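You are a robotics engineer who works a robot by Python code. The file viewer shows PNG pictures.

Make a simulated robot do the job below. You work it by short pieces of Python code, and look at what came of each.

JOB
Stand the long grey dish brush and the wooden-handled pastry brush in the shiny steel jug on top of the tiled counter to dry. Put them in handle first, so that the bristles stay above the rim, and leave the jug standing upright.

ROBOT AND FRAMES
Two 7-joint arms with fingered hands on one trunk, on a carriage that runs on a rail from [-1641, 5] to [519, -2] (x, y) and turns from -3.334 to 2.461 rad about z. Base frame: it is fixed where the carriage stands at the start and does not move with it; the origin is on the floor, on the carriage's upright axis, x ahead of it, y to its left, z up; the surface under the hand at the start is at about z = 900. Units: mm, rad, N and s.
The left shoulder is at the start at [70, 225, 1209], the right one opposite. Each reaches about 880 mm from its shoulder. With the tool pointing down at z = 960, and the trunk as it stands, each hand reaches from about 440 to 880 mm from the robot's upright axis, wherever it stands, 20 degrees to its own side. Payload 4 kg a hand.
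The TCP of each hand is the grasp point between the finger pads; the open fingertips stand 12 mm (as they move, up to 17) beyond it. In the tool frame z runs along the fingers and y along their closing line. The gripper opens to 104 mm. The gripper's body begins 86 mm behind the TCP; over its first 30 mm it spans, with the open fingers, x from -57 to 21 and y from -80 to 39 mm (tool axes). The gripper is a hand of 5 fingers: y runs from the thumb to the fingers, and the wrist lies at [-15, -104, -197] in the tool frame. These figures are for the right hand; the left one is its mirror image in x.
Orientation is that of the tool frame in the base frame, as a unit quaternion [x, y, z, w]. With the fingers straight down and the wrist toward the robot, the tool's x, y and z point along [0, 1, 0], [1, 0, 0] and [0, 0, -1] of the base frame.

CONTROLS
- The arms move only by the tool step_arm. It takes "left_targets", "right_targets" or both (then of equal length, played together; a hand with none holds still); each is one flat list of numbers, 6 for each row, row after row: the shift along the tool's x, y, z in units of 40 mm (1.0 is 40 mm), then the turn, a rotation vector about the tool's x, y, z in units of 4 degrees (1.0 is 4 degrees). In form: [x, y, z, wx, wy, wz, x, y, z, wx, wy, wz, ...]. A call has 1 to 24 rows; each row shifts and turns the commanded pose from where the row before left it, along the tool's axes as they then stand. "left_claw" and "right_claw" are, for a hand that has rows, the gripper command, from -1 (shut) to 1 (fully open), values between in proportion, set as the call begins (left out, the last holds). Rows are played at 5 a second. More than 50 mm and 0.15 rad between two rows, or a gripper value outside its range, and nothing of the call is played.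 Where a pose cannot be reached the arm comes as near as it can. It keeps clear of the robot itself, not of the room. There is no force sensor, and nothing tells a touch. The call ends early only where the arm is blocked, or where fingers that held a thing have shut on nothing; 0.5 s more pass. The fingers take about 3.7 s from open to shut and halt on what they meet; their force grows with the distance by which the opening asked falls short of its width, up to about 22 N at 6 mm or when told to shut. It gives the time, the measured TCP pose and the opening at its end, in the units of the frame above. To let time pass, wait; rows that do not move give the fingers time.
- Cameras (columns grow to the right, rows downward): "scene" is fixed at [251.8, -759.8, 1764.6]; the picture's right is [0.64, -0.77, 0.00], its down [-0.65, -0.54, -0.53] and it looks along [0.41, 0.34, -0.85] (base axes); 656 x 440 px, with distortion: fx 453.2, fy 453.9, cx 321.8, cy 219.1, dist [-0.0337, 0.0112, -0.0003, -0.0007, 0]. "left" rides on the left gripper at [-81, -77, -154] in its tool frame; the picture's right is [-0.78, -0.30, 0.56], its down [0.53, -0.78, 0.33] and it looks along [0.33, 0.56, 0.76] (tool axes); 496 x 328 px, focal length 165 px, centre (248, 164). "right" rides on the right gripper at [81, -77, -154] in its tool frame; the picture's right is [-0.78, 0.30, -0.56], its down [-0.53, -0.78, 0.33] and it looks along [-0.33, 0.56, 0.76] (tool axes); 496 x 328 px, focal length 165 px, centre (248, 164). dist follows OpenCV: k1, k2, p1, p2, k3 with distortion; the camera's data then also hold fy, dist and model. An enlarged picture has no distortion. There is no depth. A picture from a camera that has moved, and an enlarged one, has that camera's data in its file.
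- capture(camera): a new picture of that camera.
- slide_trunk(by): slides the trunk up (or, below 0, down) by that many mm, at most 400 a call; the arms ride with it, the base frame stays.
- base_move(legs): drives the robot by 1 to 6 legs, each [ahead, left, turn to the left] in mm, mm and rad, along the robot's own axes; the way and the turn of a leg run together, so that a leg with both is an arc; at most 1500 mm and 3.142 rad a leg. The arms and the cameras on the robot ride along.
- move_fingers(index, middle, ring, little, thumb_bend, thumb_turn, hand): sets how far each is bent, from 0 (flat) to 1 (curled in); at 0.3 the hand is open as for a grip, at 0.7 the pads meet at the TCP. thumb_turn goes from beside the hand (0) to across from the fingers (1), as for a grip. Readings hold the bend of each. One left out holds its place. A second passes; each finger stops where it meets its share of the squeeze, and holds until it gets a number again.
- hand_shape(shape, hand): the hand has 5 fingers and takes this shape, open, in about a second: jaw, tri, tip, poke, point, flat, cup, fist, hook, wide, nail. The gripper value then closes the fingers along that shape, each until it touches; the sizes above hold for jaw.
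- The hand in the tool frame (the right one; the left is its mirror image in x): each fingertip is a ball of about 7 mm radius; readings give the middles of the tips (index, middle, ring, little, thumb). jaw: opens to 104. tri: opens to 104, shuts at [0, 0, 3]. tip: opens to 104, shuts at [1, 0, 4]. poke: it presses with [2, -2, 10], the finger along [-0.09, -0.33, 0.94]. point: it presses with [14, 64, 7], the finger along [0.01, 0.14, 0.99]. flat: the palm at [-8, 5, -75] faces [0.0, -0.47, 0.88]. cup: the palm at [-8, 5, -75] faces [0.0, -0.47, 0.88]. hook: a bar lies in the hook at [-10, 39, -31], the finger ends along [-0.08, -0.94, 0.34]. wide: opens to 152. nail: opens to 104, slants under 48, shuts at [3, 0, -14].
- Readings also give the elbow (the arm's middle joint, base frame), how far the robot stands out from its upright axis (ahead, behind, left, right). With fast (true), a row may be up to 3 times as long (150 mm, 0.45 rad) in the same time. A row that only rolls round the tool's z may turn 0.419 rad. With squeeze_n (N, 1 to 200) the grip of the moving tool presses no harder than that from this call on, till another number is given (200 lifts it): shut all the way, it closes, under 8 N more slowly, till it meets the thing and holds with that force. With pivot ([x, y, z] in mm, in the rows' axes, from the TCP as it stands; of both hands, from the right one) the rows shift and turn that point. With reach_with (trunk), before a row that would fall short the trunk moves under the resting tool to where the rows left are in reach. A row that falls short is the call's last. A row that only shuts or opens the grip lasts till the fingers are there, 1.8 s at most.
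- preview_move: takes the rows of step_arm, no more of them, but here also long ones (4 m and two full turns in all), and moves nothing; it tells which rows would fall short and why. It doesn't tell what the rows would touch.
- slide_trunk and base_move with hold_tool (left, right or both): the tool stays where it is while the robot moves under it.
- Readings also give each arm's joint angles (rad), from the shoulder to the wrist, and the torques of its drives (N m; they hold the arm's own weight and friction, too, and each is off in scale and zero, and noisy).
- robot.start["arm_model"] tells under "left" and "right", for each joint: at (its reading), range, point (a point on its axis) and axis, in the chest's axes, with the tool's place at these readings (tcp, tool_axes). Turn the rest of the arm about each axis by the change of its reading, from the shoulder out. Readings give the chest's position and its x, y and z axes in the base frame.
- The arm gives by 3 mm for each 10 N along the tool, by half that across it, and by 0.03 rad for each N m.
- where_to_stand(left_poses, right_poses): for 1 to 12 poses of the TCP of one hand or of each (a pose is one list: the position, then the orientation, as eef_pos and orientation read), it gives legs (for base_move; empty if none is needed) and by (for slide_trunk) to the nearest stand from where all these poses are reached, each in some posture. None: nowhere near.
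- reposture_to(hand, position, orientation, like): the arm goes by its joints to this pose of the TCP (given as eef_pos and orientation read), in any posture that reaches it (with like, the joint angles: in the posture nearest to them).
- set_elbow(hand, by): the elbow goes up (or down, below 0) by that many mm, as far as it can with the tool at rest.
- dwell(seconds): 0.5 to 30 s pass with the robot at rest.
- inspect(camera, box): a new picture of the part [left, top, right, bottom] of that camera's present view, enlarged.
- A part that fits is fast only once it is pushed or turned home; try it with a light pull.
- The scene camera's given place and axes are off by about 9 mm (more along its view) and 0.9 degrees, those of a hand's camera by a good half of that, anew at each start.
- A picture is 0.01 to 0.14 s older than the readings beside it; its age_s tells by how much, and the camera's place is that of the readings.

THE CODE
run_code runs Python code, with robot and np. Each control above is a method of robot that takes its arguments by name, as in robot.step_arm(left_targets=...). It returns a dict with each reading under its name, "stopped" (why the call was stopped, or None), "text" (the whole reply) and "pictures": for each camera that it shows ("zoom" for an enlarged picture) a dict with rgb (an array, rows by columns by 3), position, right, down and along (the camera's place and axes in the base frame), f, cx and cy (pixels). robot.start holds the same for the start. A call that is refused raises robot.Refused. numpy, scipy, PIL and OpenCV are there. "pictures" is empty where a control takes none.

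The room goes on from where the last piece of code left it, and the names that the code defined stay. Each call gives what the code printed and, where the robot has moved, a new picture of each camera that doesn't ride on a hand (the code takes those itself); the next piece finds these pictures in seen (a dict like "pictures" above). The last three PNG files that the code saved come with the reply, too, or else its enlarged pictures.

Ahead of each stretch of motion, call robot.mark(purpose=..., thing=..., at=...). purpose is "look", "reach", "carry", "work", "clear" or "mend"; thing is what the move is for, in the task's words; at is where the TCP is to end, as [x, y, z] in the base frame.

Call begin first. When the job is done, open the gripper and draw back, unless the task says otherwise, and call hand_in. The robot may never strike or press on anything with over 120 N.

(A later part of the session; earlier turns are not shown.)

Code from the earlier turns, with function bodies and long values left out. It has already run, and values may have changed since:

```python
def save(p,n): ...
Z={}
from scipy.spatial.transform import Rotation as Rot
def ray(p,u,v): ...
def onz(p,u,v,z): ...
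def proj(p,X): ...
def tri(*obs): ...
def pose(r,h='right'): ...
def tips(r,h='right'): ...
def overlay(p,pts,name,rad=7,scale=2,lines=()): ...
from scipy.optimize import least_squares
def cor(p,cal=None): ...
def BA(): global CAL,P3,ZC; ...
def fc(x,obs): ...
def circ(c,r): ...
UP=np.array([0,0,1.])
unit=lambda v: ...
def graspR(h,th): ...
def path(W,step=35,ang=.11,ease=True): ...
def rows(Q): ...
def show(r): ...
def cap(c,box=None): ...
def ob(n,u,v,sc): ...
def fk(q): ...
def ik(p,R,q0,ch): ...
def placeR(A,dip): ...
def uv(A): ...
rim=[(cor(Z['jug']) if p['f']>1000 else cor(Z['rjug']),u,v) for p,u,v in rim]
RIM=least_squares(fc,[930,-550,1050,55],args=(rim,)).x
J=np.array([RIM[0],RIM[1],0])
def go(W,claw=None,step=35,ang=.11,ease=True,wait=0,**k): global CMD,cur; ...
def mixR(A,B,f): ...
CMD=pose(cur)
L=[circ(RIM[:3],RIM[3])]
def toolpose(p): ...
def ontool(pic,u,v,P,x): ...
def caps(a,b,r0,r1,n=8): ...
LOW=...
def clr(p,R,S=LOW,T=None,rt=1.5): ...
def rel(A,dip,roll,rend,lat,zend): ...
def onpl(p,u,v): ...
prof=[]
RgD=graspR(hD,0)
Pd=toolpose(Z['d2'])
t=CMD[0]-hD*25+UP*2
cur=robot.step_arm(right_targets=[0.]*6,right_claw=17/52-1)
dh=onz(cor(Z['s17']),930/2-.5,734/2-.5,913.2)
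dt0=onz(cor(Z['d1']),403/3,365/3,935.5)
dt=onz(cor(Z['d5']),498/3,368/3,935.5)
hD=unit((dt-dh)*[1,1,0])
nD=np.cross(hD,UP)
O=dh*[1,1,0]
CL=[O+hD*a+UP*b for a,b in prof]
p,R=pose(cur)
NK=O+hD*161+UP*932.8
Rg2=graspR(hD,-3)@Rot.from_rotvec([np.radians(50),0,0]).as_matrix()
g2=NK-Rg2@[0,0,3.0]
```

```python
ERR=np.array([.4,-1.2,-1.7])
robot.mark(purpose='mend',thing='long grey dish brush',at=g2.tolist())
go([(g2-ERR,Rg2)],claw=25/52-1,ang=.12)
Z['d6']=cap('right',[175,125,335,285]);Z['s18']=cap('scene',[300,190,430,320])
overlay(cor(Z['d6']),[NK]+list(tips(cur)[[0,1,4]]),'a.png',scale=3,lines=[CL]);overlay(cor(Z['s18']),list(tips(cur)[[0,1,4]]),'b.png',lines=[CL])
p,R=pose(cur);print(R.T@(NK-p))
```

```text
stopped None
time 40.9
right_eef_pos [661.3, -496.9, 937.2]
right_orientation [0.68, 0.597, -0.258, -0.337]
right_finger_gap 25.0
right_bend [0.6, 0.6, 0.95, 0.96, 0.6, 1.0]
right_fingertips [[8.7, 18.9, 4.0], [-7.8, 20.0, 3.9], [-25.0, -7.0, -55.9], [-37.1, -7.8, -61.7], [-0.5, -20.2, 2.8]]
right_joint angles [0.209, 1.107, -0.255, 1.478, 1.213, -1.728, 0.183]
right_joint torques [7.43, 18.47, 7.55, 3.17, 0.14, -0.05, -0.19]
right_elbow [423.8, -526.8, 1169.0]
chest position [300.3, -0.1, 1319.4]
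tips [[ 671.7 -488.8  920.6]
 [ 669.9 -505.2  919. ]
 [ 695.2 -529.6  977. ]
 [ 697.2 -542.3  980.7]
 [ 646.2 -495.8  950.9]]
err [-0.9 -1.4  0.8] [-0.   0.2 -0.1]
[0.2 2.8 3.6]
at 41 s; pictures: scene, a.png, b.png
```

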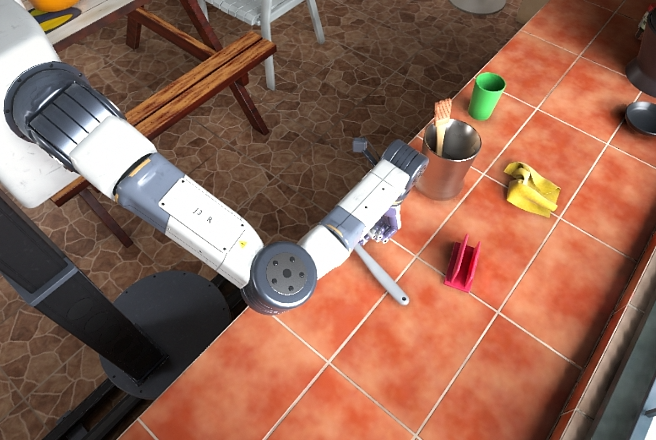

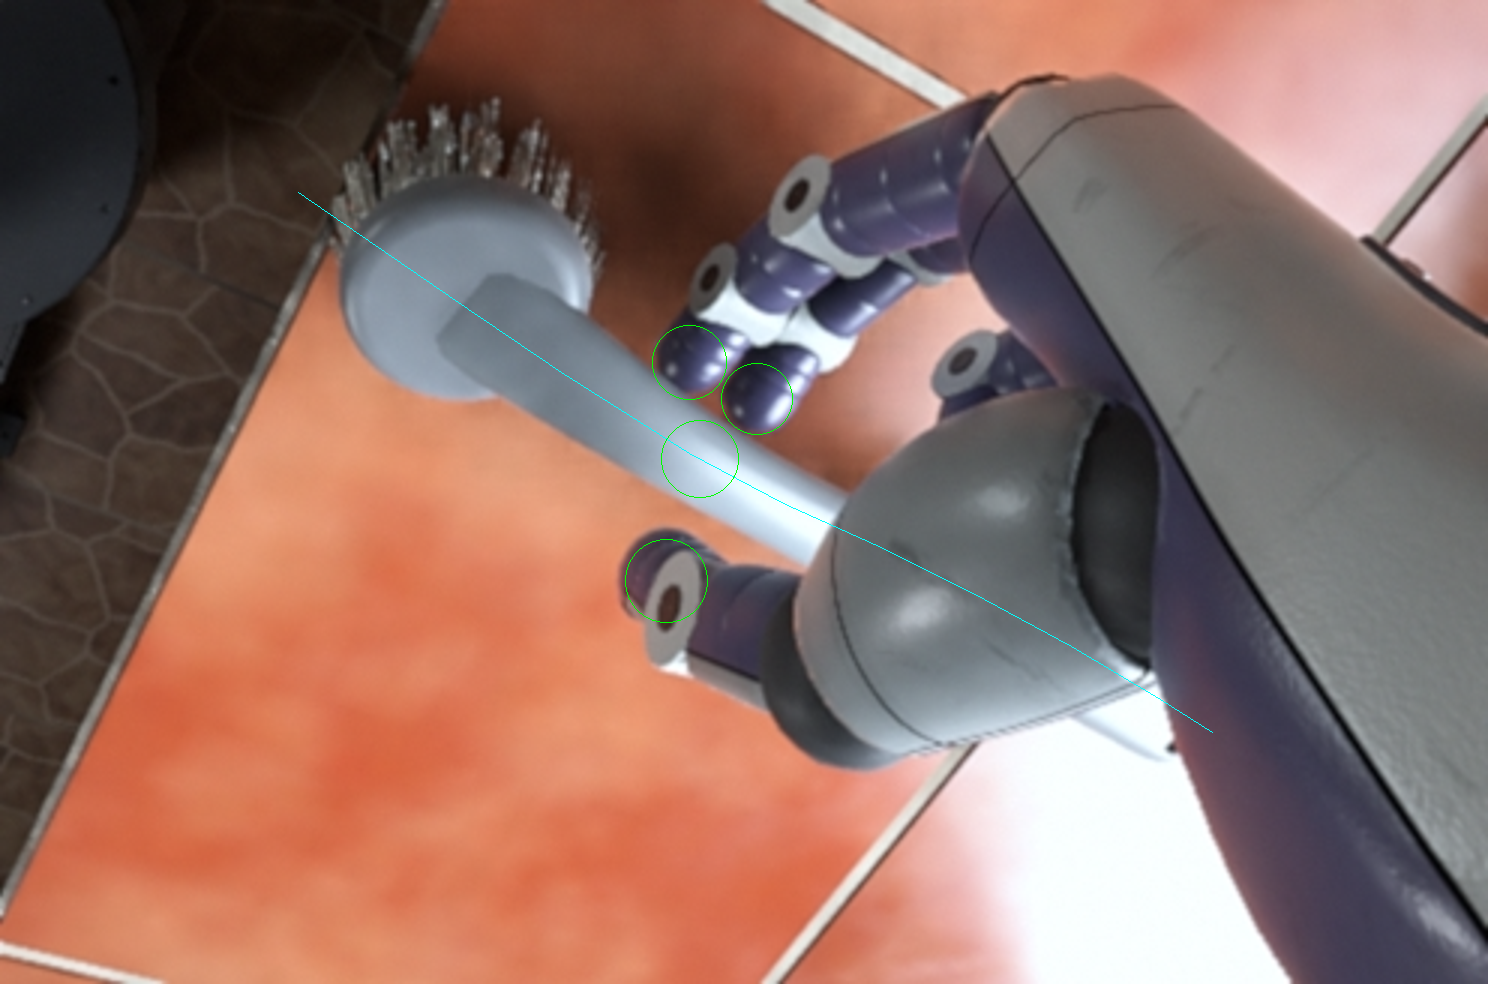

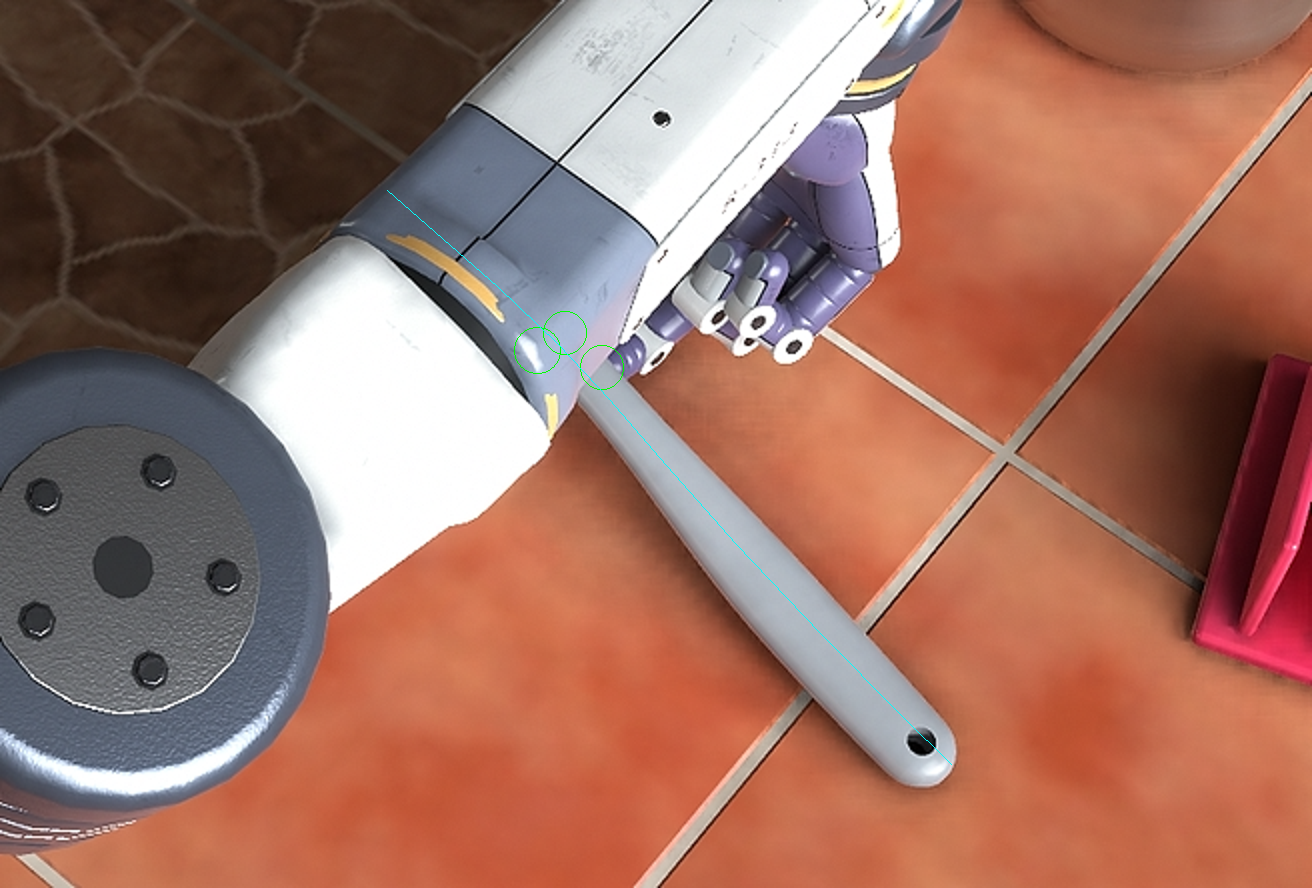

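```python
p,R=CMD;t=p+R@[0,2.2,1.2]
cur=robot.step_arm(right_targets=rows([CMD,(t,R)])+[0.]*6*6,right_claw=-1,squeeze_n=7.5);show(cur);CMD=(t,R);rd=cur
Z['d7']=cap('right',[175,125,335,285]);Z['s19']=cap('scene',[300,190,430,320]);Z['d7z']=cap('right',[215,160,290,230])
overlay(cor(Z['d7']),[],'a.png',scale=3,lines=[CL]);overlay(cor(Z['s19']),[],'b.png',lines=[CL]);overlay(cor(Z['d7z']),[],'c.png',scale=3)
```

```text
stopped None
time 42.7
right_eef_pos [663.5, -495.8, 934.5]
right_orientation [0.68, 0.598, -0.258, -0.336]
right_finger_gap 9.2
right_bend [0.69, 0.68, 1.0, 1.0, 0.65, 1.0]
right_fingertips [[9.3, 8.6, 3.9], [-7.3, 9.6, 3.9], [-24.0, -7.8, -63.4], [-36.4, -6.6, -68.1], [0.1, -14.3, 3.2]]
right_joint angles [0.213, 1.1, -0.26, 1.471, 1.204, -1.724, 0.18]
right_joint torques [8.03, 18.08, 7.11, 3.28, 0.08, -0.08, -0.26]
right_elbow [423.3, -526.2, 1168.9]
chest position [300.2, -0.1, 1319.4]
at 43 s; pictures: scene, a.png, b.png, c.png
```

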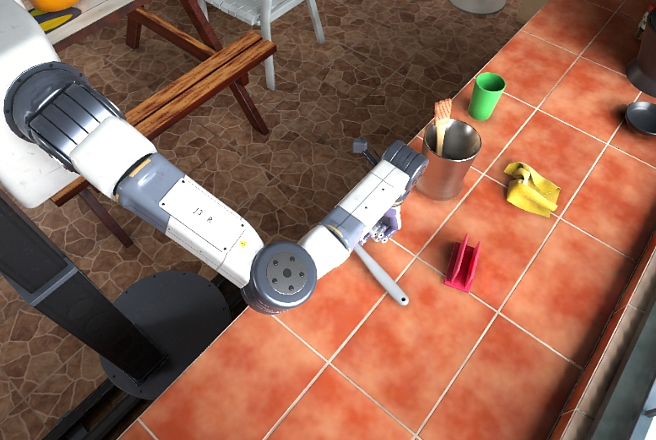

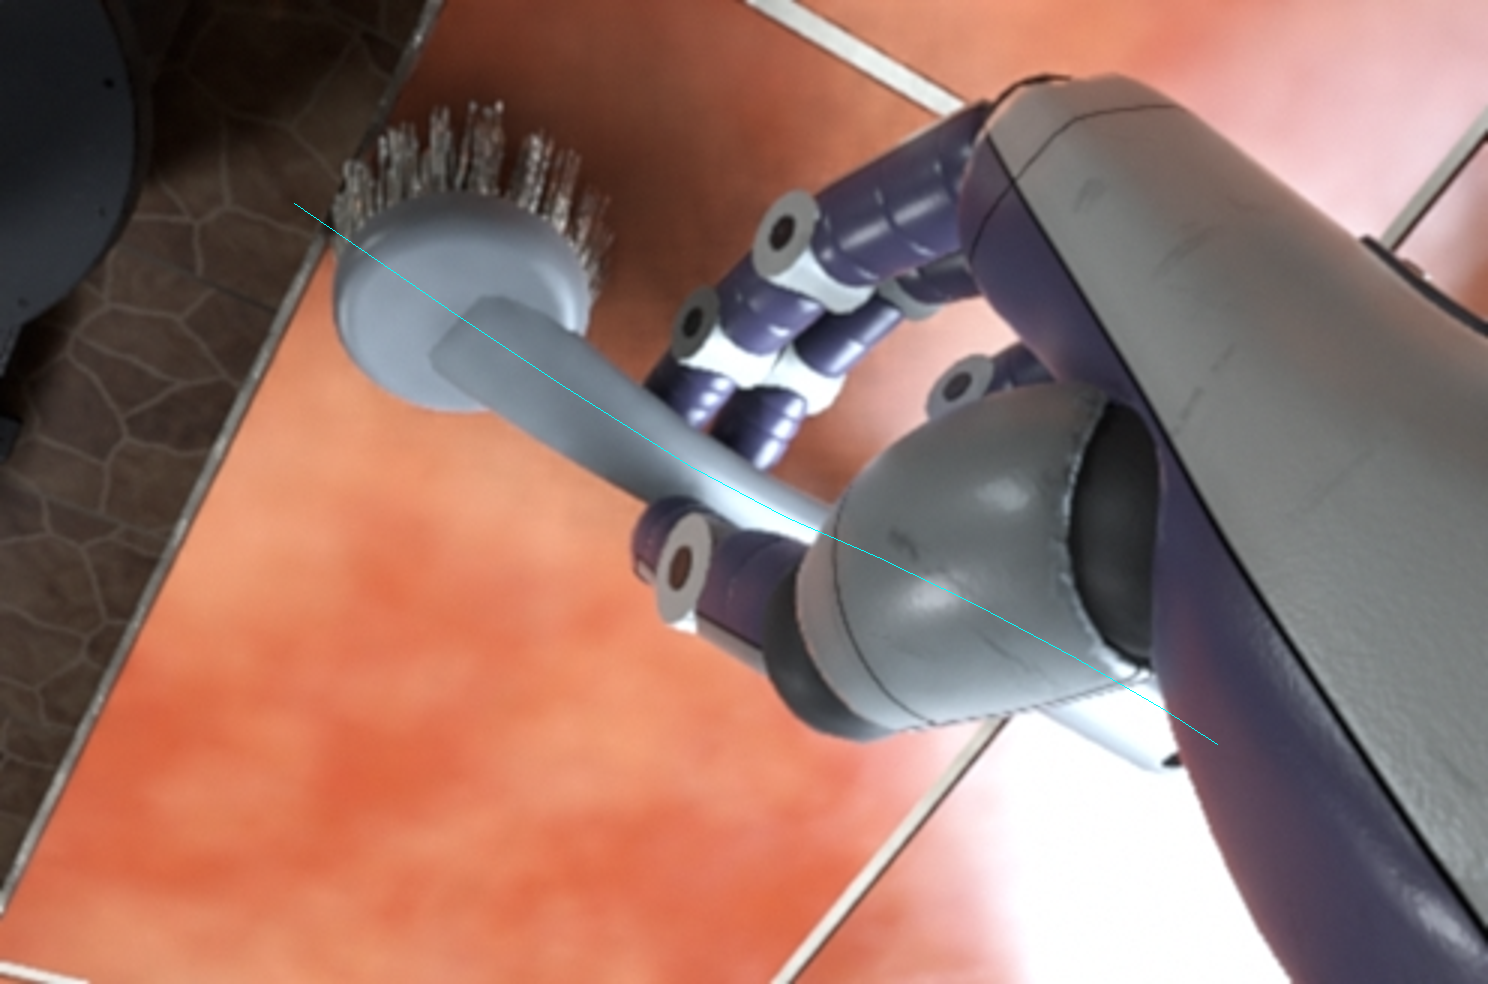

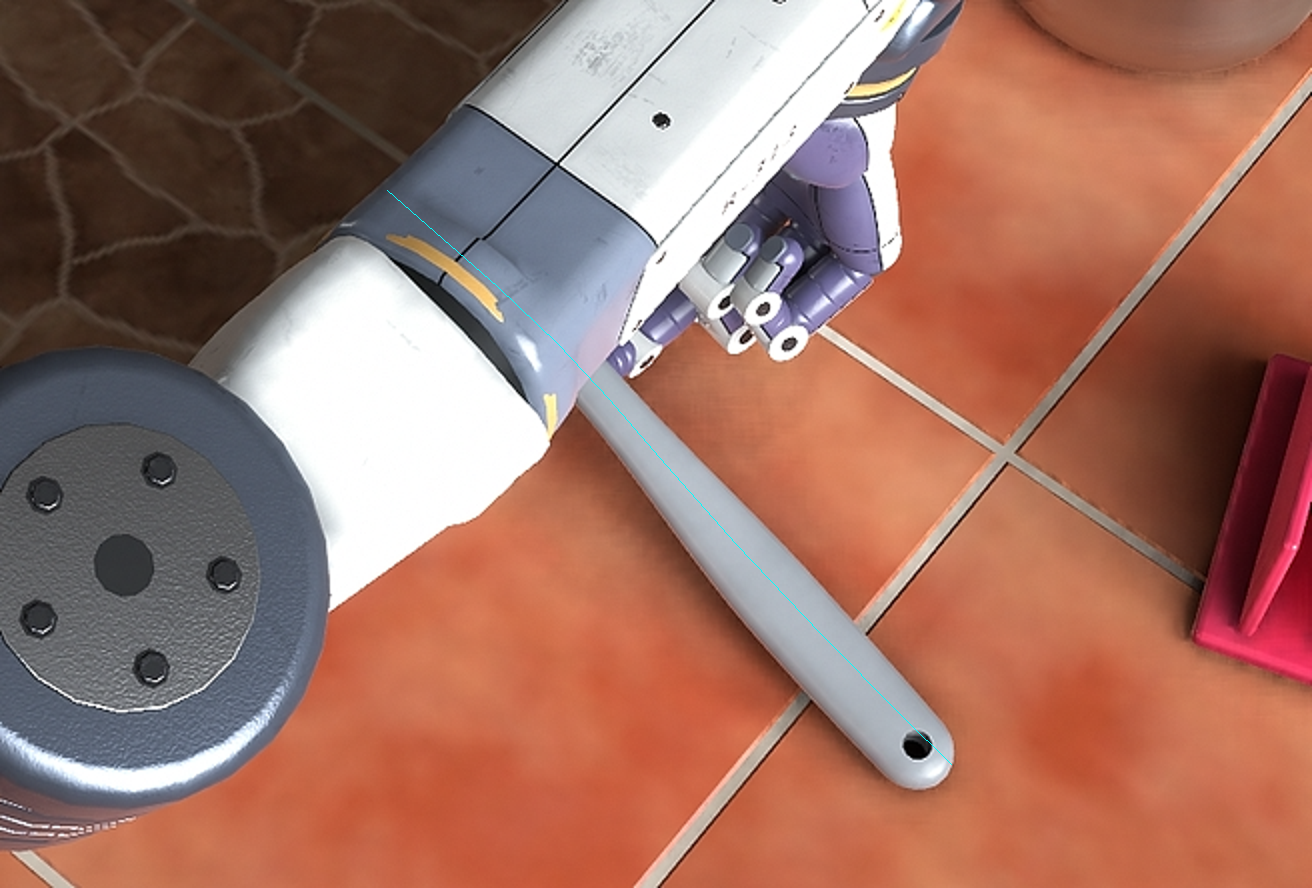

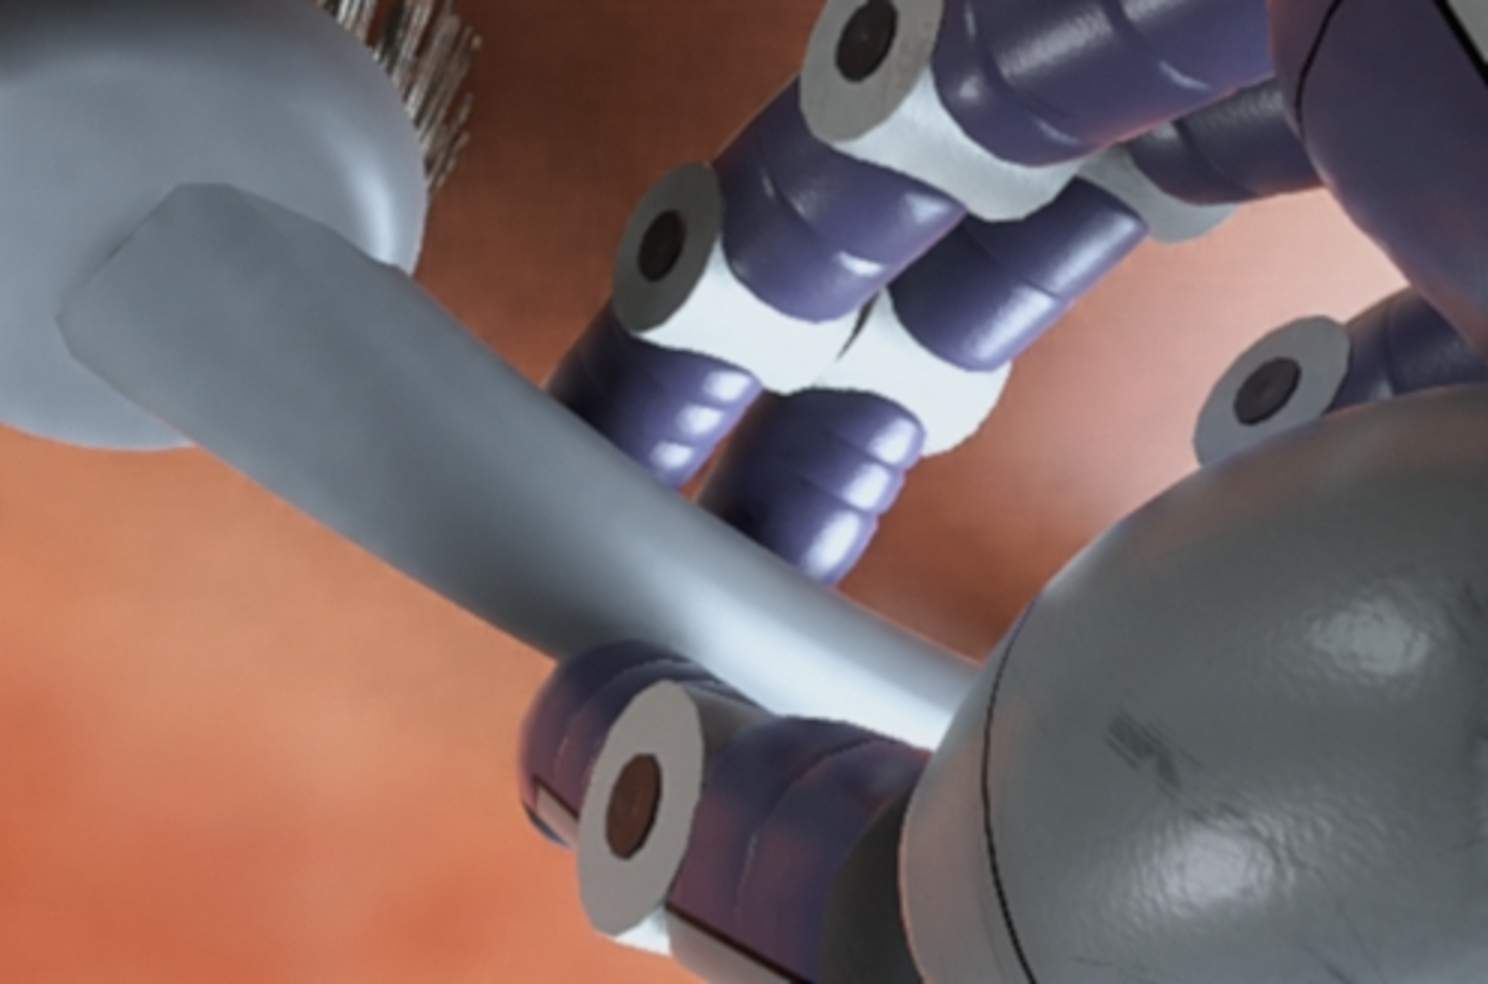

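```python
dh=onz(cor(Z['s19']),917/2-.5,745/2-.5,913.2);p,R=pose(cur)
E=dh-unit((p-dh)*[1,1,0])*11+nD*1;E[2]=906.5
eD=R.T@(E-p);nk=np.array([0,-2.5,3.]);bD=np.array([0,np.sin(np.radians(59)),np.cos(np.radians(59))]);print('eD',eD)
pend=onz(cor(Z['p13z']),944/3,704/3,905);print('pastry end',pend-J)
for a,b in[((598,238),(528,328)),((512,262),(478,452)),((590,345),(648,416))]:
    X,e=tri((cor(Z['s14']),a[0]/2,a[1]/2),(cor(Z['p13z']),b[0]/3,b[1]/3));print(X-J,e)
ptop=J+np.array([23,63,1103]);pw=uv(-25)
PB=np.array([pend+(ptop-pend)*t+pw*w*(17 if t>.7 else 9) for t in np.linspace(0,1,40) for w in(-1,-.5,0,.5,1)])
FING=np.array(caps((0,-22,3),(0,-36,-20),9,10)+caps((0,-36,-20),(0,-45,-50),10,14)+caps((0,-45,-50),(0,-35,-95),17,18)+sum([caps((x,22,4),(x,38,-32),8,10)+caps((x,38,-32),(x,30,-75),10,11) for x in(9,-9)],[]))
def relD(az,lean,spin,e):
    d=UP*np.cos(np.radians(lean))+uv(az)*np.sin(np.radians(lean));b=uv(az+spin);b=unit(b-d*(b@d))
    dt_=unit(nk-eD);bt=unit(bD-dt_*(bD@dt_))
    R=np.column_stack([d,b,np.cross(d,b)])@np.column_stack([dt_,bt,np.cross(dt_,bt)]).T
    return e-R@eD,R
for az in(-30,-50):
 for lean in(12,16):
  for spin in(0,-20,-40):
    re=53-145*np.tan(np.radians(lean))
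    for ze in np.arange(960,900,-1.):
        F=relD(az,lean,spin,J+uv(az)*re+UP*ze)
        if clr(*F)<5:break
    print(az,lean,spin,'re',round(re),'zend',ze+1,'u az',np.degrees(np.arctan2(F[1][1,2],F[1][0,2])).round(),'clr pastry',clr(*F,np.r_[LOW,FING],PB,6).round(),'ends',np.linalg.norm((J+uv(az)*re-pend)[:2]).round())
```

```text
eD [-174.     9.4   18.6]
pastry end [ 10.  18. 905.]
[  49.2   46.6 1100. ] [1.3 1.3]
[  24.1   67.3 1094.5] [0.5 0.5]
[  93.3   53.2 1009.2] [0.1 0.1]
-30 12 0 re 22 zend 931.0 u az 31.0 clr pastry 52.0 ends 31.0
-30 12 -20 re 22 zend 925.0 u az 10.0 clr pastry 42.0 ends 31.0
-30 12 -40 re 22 zend 918.0 u az -11.0 clr pastry 21.0 ends 31.0
-30 16 0 re 11 zend 932.0 u az 32.0 clr pastry 53.0 ends 24.0
-30 16 -20 re 11 zend 924.0 u az 11.0 clr pastry 42.0 ends 24.0
-30 16 -40 re 11 zend 915.0 u az -11.0 clr pastry 20.0 ends 24.0
-50 12 0 re 22 zend 931.0 u az 11.0 clr pastry 62.0 ends 35.0
-50 12 -20 re 22 zend 925.0 u az -10.0 clr pastry 43.0 ends 35.0
-50 12 -40 re 22 zend 918.0 u az -31.0 clr pastry 21.0 ends 35.0
-50 16 0 re 11 zend 932.0 u az 12.0 clr pastry 63.0 ends 27.0
-50 16 -20 re 11 zend 924.0 u az -9.0 clr pastry 44.0 ends 27.0
-50 16 -40 re 11 zend 915.0 u az -31.0 clr pastry 18.0 ends 27.0
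at 43 s; pictures: none, as the robot has not moved
```

```python
ptop=J+np.array([33,58,1099]);pw=uv(-32)
PB=np.array([pend+(ptop-pend)*t+pw*w*(17 if t>.7 else 9) for t in np.linspace(0,1,40) for w in(-1,-.5,0,.5,1)])
AZ=-42;FD=relD(AZ,14,-20,J+uv(AZ)*16+UP*925);print(FD[0],clr(*FD),clr(*FD,np.r_[LOW,FING],PB,6))
R0=CMD[1];E0=CMD[0]+R0@eD
def wp(f,e):
    R=mixR(R0,FD[1],f);return np.array(e,float)-R@eD,R
robot.mark(purpose='carry',thing='long grey dish brush',at=FD[0].tolist())
W=[wp(.08,E0+[0,2,4]),wp(.18,E0+[2,6,8]),wp(.33,E0+[8,16,22])];print([w[0] for w in W])
go(W,step=20,ang=.11,squeeze_n=10)
Z['d8']=cap('right',[175,125,335,285]);Z['s20']=cap('scene',[330,170,480,320])
overlay(cor(Z['d8']),[],'a.png',scale=3);overlay(cor(Z['s20']),[pose(cur)[0]+pose(cur)[1]@eD],'b.png')
```

```text
[ 983.8 -585.5 1095.2] 5.737580166037741 44.12784153611423
[array([ 685.3, -501.4,  946.8]), array([ 711.6, -512.3,  964.9]), array([ 743.2, -533.2, 1004.5])]
stopped None
time 45.0
right_eef_pos [743.7, -534.2, 1003.8]
right_orientation [0.858, 0.425, 0.05, -0.284]
right_finger_gap 7.9
right_bend [0.69, 0.68, 1.0, 1.0, 0.65, 1.0]
right_fingertips [[7.9, 8.9, 4.4], [-8.8, 10.1, 3.9], [-24.2, -4.1, -64.6], [-36.8, -4.5, -69.1], [0.1, -14.3, 3.2]]
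right_joint angles [-0.129, 1.136, 0.286, 1.545, 1.319, -1.375, 0.614]
right_joint torques [5.73, 20.83, 8.42, 3.6, 0.26, 0.36, -0.19]
right_elbow [372.0, -533.3, 1182.3]
chest position [300.4, -0.2, 1319.6]
tips [[ 754.8 -530.6  998.8]
 [ 745.2 -543.1  993.2]
 [ 735.3 -583.4 1051.6]
 [ 727.7 -594.5 1051.4]
 [ 732.4 -525.6 1007.5]]
err [ 0.5 -1.  -0.7] [-0.2 -0.1  0.3]
at 45 s; pictures: scene, a.png, b.png
```

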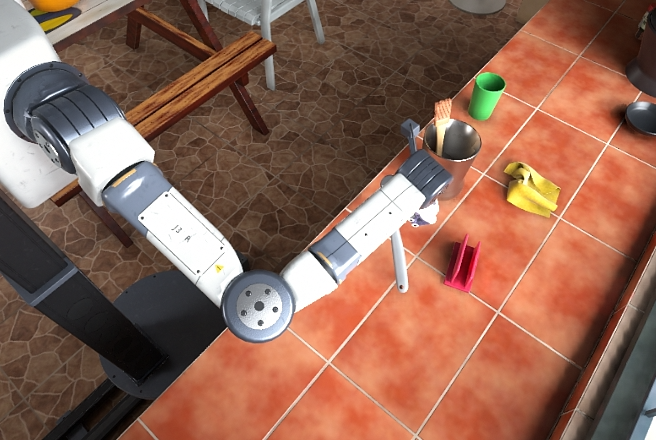

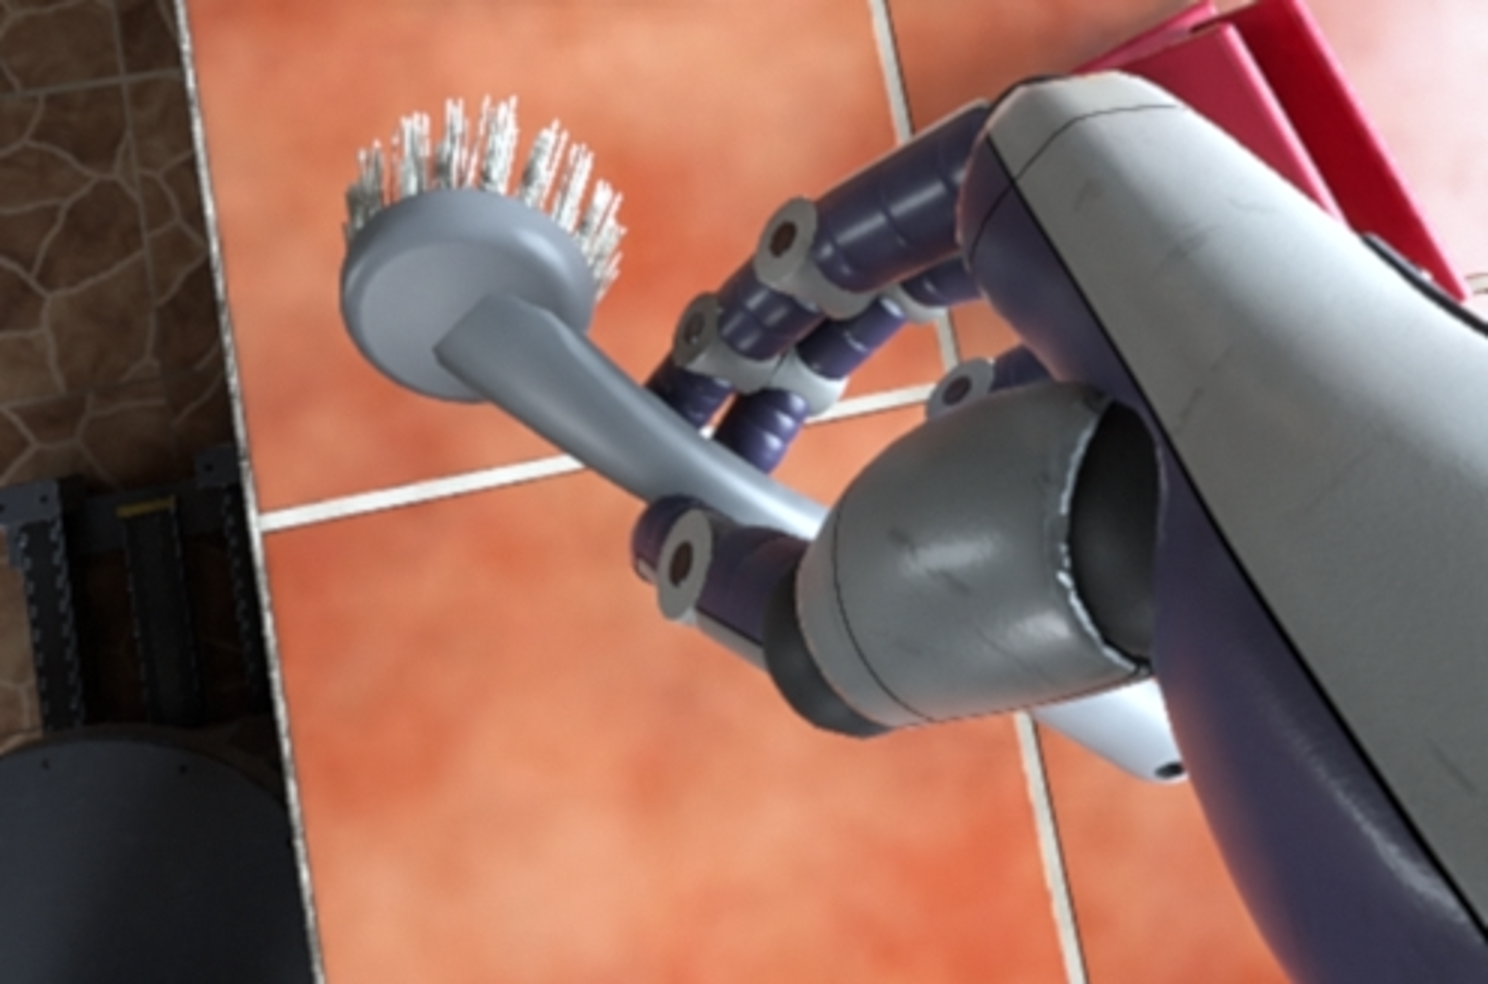

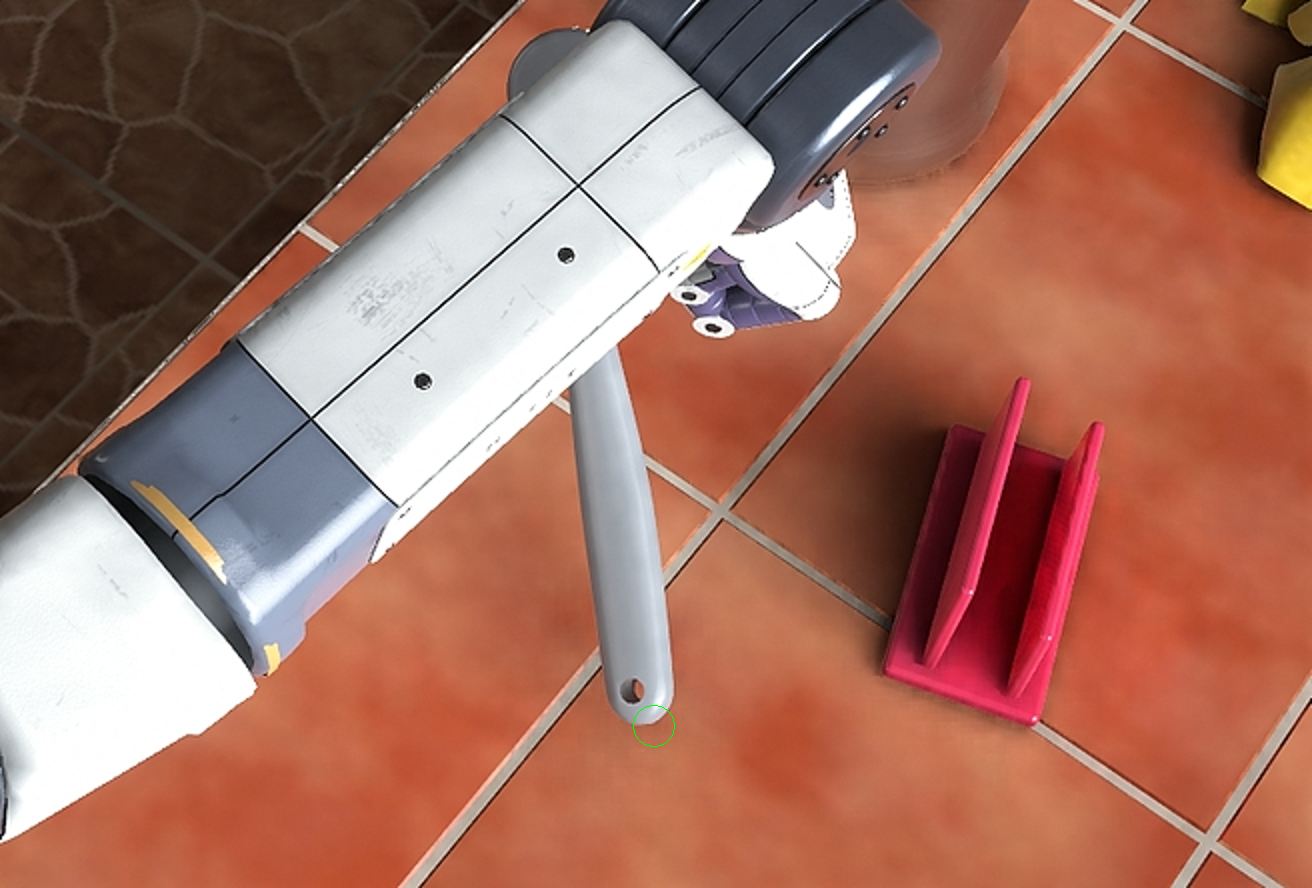

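```python
P8=toolpose(Z['d8']);X,e=tri((cor(Z['s20']),632/2,689/2),(cor(Z['d8']),1168/3,769/3));print('hole',P8[1].T@(X-P8[0]),e, ontool(Z['d8'],1168/3,769/3,P8,-163))
JW=np.array([J+[60*np.cos(t),60*np.sin(t),z] for t in np.linspace(0,2*np.pi,60) for z in np.linspace(905,1049,25)])
BR=np.array(caps(eD,nk,13,10,20)+caps((50,5,8),(50,20,18),24,28,3))
W=[wp(.58,[690,-610,985]),wp(.82,[795,-575,1062]),wp(.96,[885,-562,1085]),wp(1,J+[3,-9,1078])]
Q=path([CMD]+W,30,.11);print(len(Q),min(clr(*q,np.r_[LOW,FING,BR],JW) for q in Q),min(clr(*q,np.r_[LOW,FING,BR],PB,6) for q in Q))
go(W,step=30,ang=.11)
Z['d9']=cap('right',[175,125,335,285]);Z['d9w']=cap('right',[175,110,385,325]);Z['s21']=cap('scene',[390,20,570,200])
overlay(cor(Z['d9']),[],'a.png',scale=3,lines=L);overlay(cor(Z['s21']),[pose(cur)[0]+pose(cur)[1]@eD],'b.png');overlay(cor(Z['d9w']),[],'c.png',scale=2,lines=L)
```

```text
hole [-161.3    1.9   16.8] [0.1 0.1] [-163.     2.3   18.1]
18 21.689130314266684 46.91941447546684
stopped None
time 49.0
right_eef_pos [976.6, -585.6, 1246.8]
right_orientation [0.792, -0.1, 0.599, -0.059]
right_finger_gap 7.4
right_bend [0.69, 0.68, 1.0, 1.0, 0.65, 1.0]
right_fingertips [[7.9, 8.9, 4.4], [-8.8, 10.1, 3.9], [-24.2, -4.1, -64.6], [-36.8, -4.5, -69.1], [-0.8, -14.3, 3.2]]
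right_joint angles [0.613, 0.826, -0.044, 1.588, 0.089, -1.19, 2.236]
right_joint torques [12.26, 14.07, 6.03, 6.29, -0.73, 0.91, -0.3]
right_elbow [518.9, -476.0, 1143.2]
chest position [299.9, -1.2, 1321.4]
tips [[ 982.1 -596.2 1251.1]
 [ 977.2 -593.5 1235.3]
 [ 908.5 -574.4 1242.8]
 [ 900.9 -571.  1232.3]
 [ 980.7 -571.6 1248.2]]
err [ 1.7 -1.8 -1.4] [-0.2  0.1  0.1]
at 49 s; pictures: scene, a.png, b.png, c.png
```

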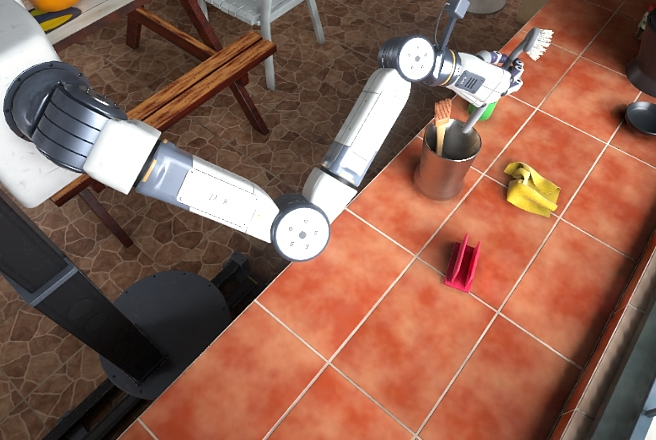

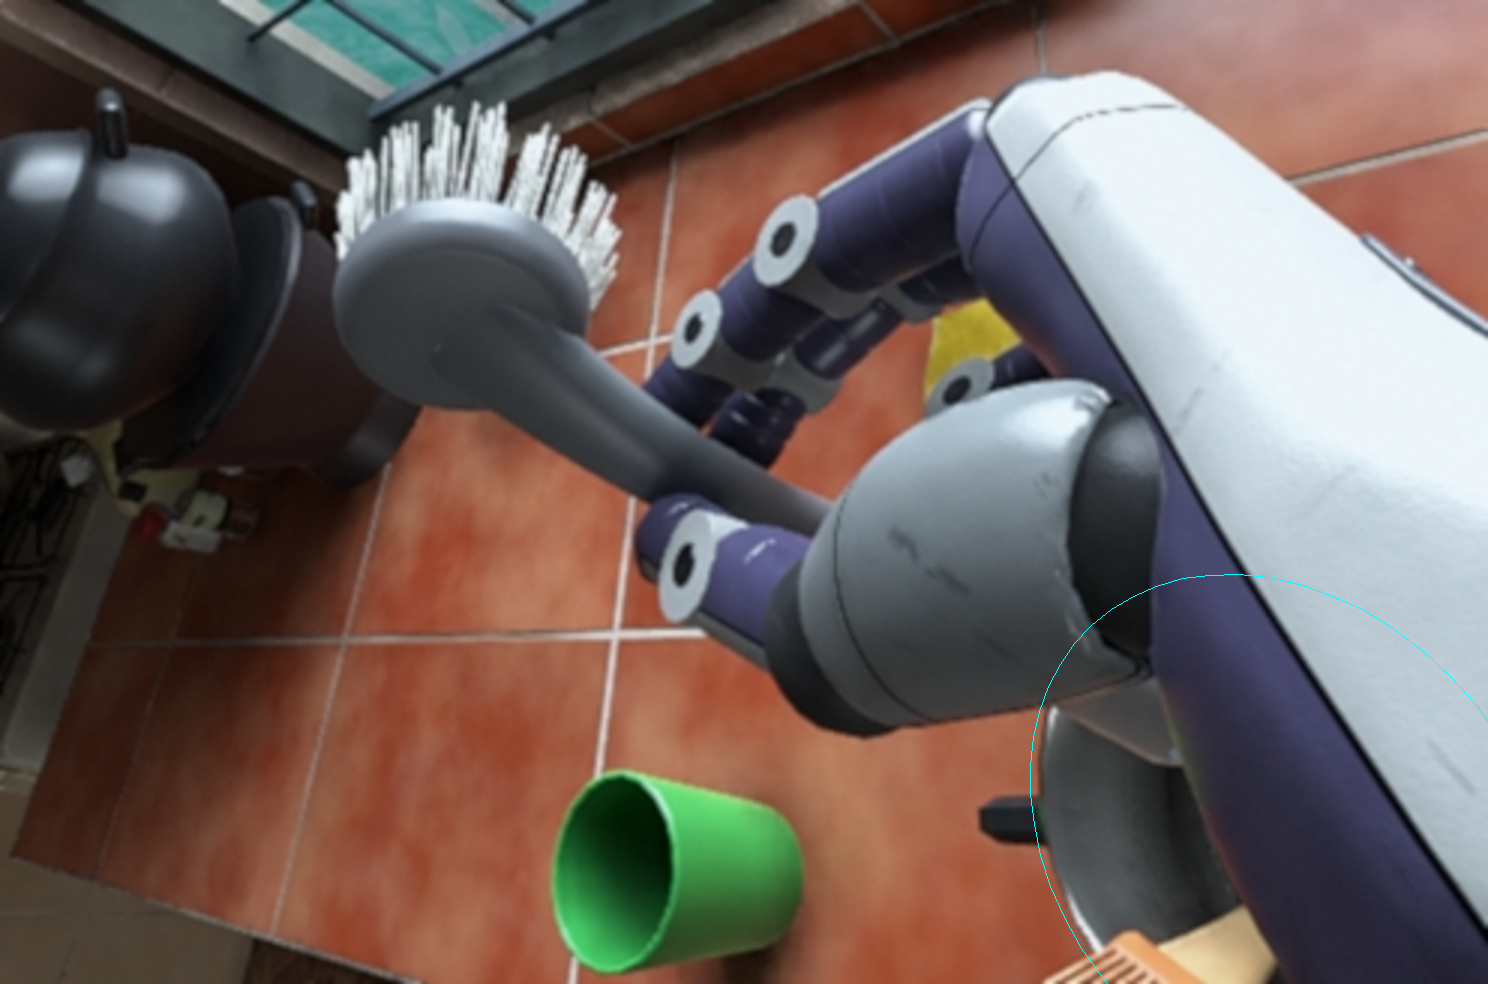

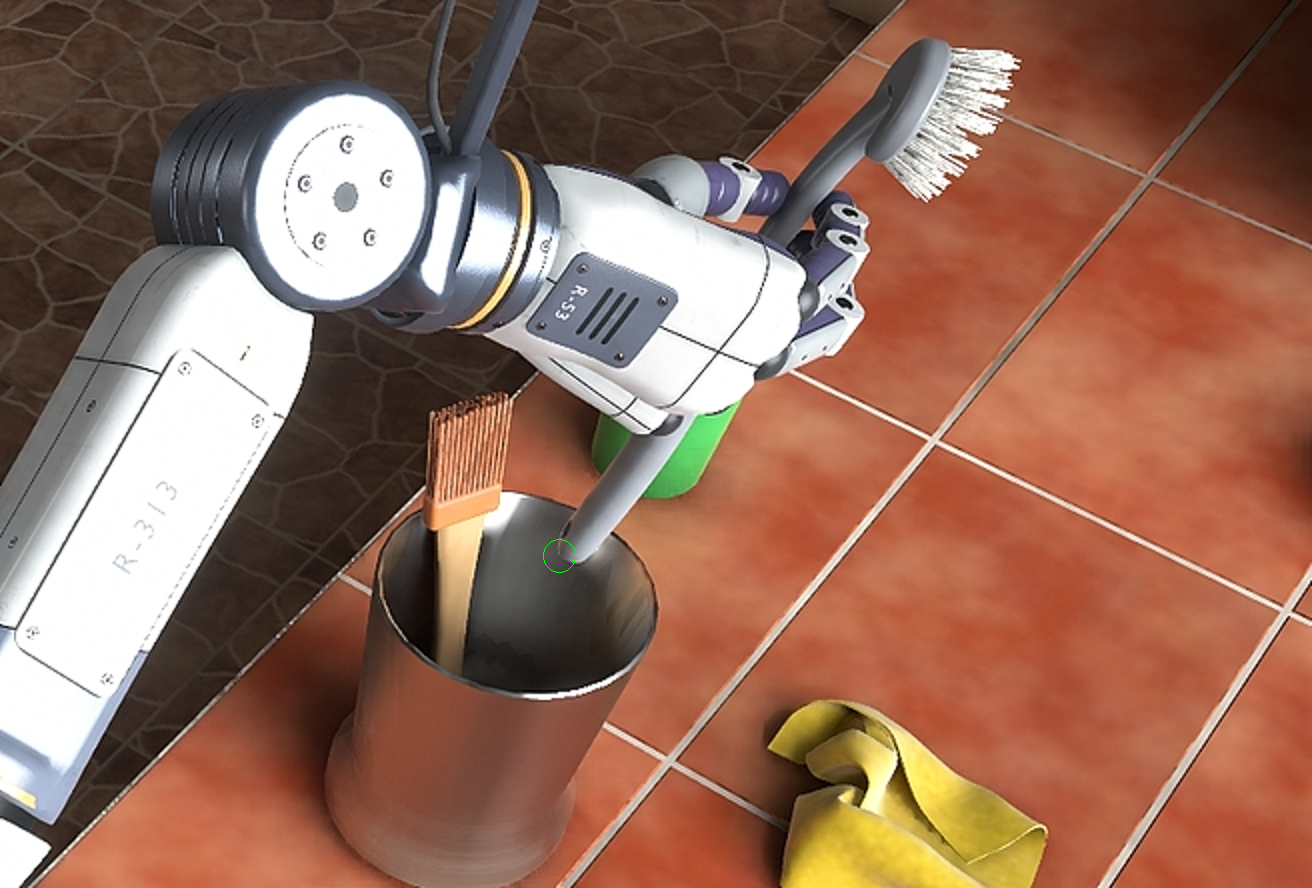

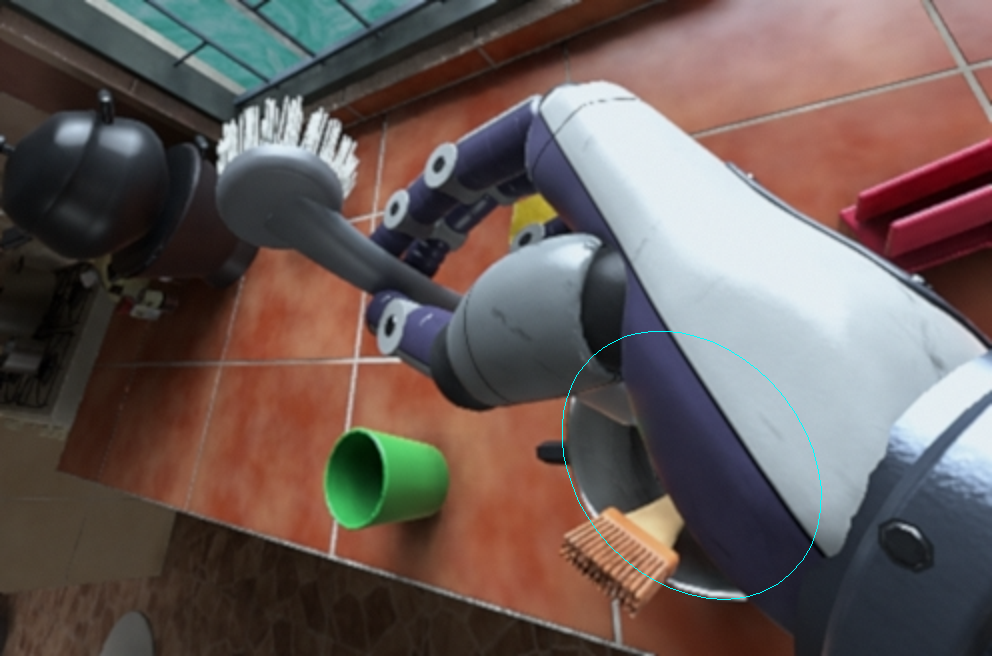

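```python
P9=toolpose(Z['d9']);X,e=tri((cor(Z['s21']),566/2,531/2),(cor(Z['d9']),1177/3,755/3));print('hole',P9[1].T@(X-P9[0]),e)
print('end',ontool(Z['s21'],573/2,557/2,P9,-173))
obs=rim+[(cor(Z['d9']),u/3,v/3) for u,v in[(1046,712),(1041,780),(1052,860),(1095,947)]]+[(cor(Z['d9w']),u/2,v/2) for u,v in[(680,587),(740,601)]]+[(cor(Z['p13z']),u/3,v/3) for u,v in[(675,745),(760,800),(870,814),(990,785),(690,380),(800,309)]]+[(cor(Z['p11z']),u/3,v/3) for u,v in[(698,720),(760,845),(890,903),(1020,855)]]
o=least_squares(fc,RIM,args=(obs,));print('rim',o.x,np.abs(o.fun).max())
eD=np.array([-173,9,17.]);bD=np.array([0,np.sin(np.radians(63)),np.cos(np.radians(63))])
for az in(-70,-85,-100,-115):
 for lean in(13,):
  for spin in(0,15,30,45,60):
    re=53-145*np.tan(np.radians(lean));F=relD(az,lean,spin,J+uv(az)*re+UP*905)
    print(az,lean,spin,'u az',np.degrees(np.arctan2(F[1][1,2],F[1][0,2])).round(),'jug',clr(*F,LOW,JW).round(),clr(*F,FING,JW).round(),'pastry',clr(*F,np.r_[LOW,FING],PB,6).round(),'ends',np.linalg.norm((J+uv(az)*re-pend)[:2]).round(),'wrist',F[0]+F[1]@[-15,-104,-197])
```

```text
hole [-162.9    6.    16. ] [0.3 0.3]
end [-173.    15.    21.6]
rim [ 941.9 -544.2 1050.9   60.8] 2.302791834636338
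-70 13 0 u az -5.0 jug -9.0 11.0 pastry 63.0 ends 37.0 wrist [ 779.2 -480.3 1123. ]
-70 13 15 u az 10.0 jug -4.0 12.0 pastry 69.0 ends 37.0 wrist [ 752.3 -533.2 1113.6]
-70 13 30 u az 25.0 jug 3.0 12.0 pastry 72.0 ends 37.0 wrist [ 740.7 -590.6 1102.1]
-70 13 45 u az 40.0 jug 11.0 12.0 pastry 76.0 ends 37.0 wrist [ 744.7 -648.1 1089.3]
-70 13 60 u az 54.0 jug 19.0 10.0 pastry 80.0 ends 37.0 wrist [ 763.5 -701.7 1076.2]
-85 13 0 u az -20.0 jug -10.0 11.0 pastry 58.0 ends 38.0 wrist [ 801.3 -439.9 1123. ]
-85 13 15 u az -5.0 jug -3.0 12.0 pastry 73.0 ends 38.0 wrist [ 761.7 -484.1 1113.6]
-85 13 30 u az 10.0 jug 3.0 12.0 pastry 78.0 ends 38.0 wrist [ 735.6 -536.6 1102.1]
-85 13 45 u az 25.0 jug 11.0 12.0 pastry 81.0 ends 38.0 wrist [ 724.6 -593.1 1089.3]
-85 13 60 u az 39.0 jug 19.0 10.0 pastry 85.0 ends 38.0 wrist [ 728.9 -649.7 1076.2]
-100 13 0 u az -35.0 jug -9.0 11.0 pastry 52.0 ends 40.0 wrist [ 833.1 -406.6 1123. ]
-100 13 15 u az -20.0 jug -4.0 12.0 pastry 67.0 ends 40.0 wrist [ 783.4 -439.1 1113.6]
-100 13 30 u az -5.0 jug 3.0 12.0 pastry 81.0 ends 40.0 wrist [ 744.6 -483.  1102.1]
-100 13 45 u az 10.0 jug 11.0 12.0 pastry 85.0 ends 40.0 wrist [ 719.4 -534.8 1089.3]
-100 13 60 u az 24.0 jug 19.0 10.0 pastry 88.0 ends 40.0 wrist [ 708.9 -590.5 1076.2]
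-115 13 0 u az -50.0 jug -10.0 11.0 pastry 45.0 ends 40.0 wrist [ 872.5 -382.7 1123. ]
-115 13 15 u az -35.0 jug -3.0 12.0 pastry 58.0 ends 40.0 wrist [ 816.  -401.2 1113.6]
-115 13 30 u az -20.0 jug 3.0 12.0 pastry 74.0 ends 40.0 wrist [ 767.2 -433.6 1102.1]
-115 13 45 u az -5.0 jug 11.0 12.0 pastry 84.0 ends 40.0 wrist [ 729.4 -477.1 1089.3]
-115 13 60 u az 9.0 jug 19.0 10.0 pastry 88.0 ends 40.0 wrist [ 704.9 -528.2 1076.2]
at 49 s; pictures: none, as the robot has not moved
```

```python
J=np.array([942.6,-544.2,0]);JW=np.array([J+[60*np.cos(t),60*np.sin(t),z] for t in np.linspace(0,2*np.pi,90) for z in np.linspace(905,1049,25)])
AZ=-95;ERR=np.array([1.,-1.5,-.5])
FD=relD(AZ,13,42,J+uv(AZ)*15+UP*904-ERR)
Rm=mixR(CMD[1],FD[1],.6)
W=[(J+[1,-12,1015]-Rm@eD,Rm),(FD[0]+UP*55,FD[1]),FD]
Q=path([CMD]+W,20,.11);print(len(Q),[clr(q[0]+ERR,q[1],np.r_[LOW,FING],JW).round() for q in Q])
robot.mark(purpose='carry',thing='long grey dish brush',at=FD[0].tolist())
if min(clr(q[0]+ERR,q[1],np.r_[LOW,FING],JW) for q in Q)>5:
    go(W,step=20)
    Z['d10']=cap('right',[175,125,335,285]);Z['d10w']=cap('right',[175,110,420,328]);Z['s22']=cap('scene',[390,70,540,210])
    overlay(cor(Z['d10']),[],'a.png',scale=3,lines=L);overlay(cor(Z['s22']),[],'b.png',lines=L);overlay(cor(Z['d10w']),[],'c.png',scale=2,lines=L)
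```

```text
12 [np.float64(156.0), np.float64(146.0), np.float64(126.0), np.float64(107.0), np.float64(88.0), np.float64(70.0), np.float64(53.0), np.float64(37.0), np.float64(24.0), np.float64(15.0), np.float64(9.0), np.float64(6.0)]
stopped None
time 51.6
right_eef_pos [936.1, -600.4, 1072.1]
right_orientation [0.714, -0.03, 0.68, -0.166]
right_finger_gap 7.3
right_bend [0.68, 0.68, 1.0, 1.0, 0.65, 1.0]
right_fingertips [[7.9, 8.9, 4.4], [-9.9, 8.7, 3.0], [-24.2, -4.1, -64.6], [-36.8, -4.5, -69.1], [0.2, -14.4, 2.9]]
right_joint angles [0.103, 0.691, 0.22, 1.436, 0.145, -0.363, 2.29]
right_joint torques [9.35, 16.2, 5.5, 6.83, -0.36, 0.93, -0.32]
right_elbow [416.6, -446.0, 1065.6]
chest position [300.1, -1.0, 1321.0]
tips [[ 942.6 -610.1 1077.1]
 [ 939.9 -605.4 1060.1]
 [ 870.2 -602.7 1051.3]
 [ 864.8 -599.8 1039.4]
 [ 936.3 -586.3 1076.2]]
err [ 1.7 -0.8 -1.2] [-0.2  0.2 -0.3]
at 52 s; pictures: scene, a.png, b.png, c.png
```

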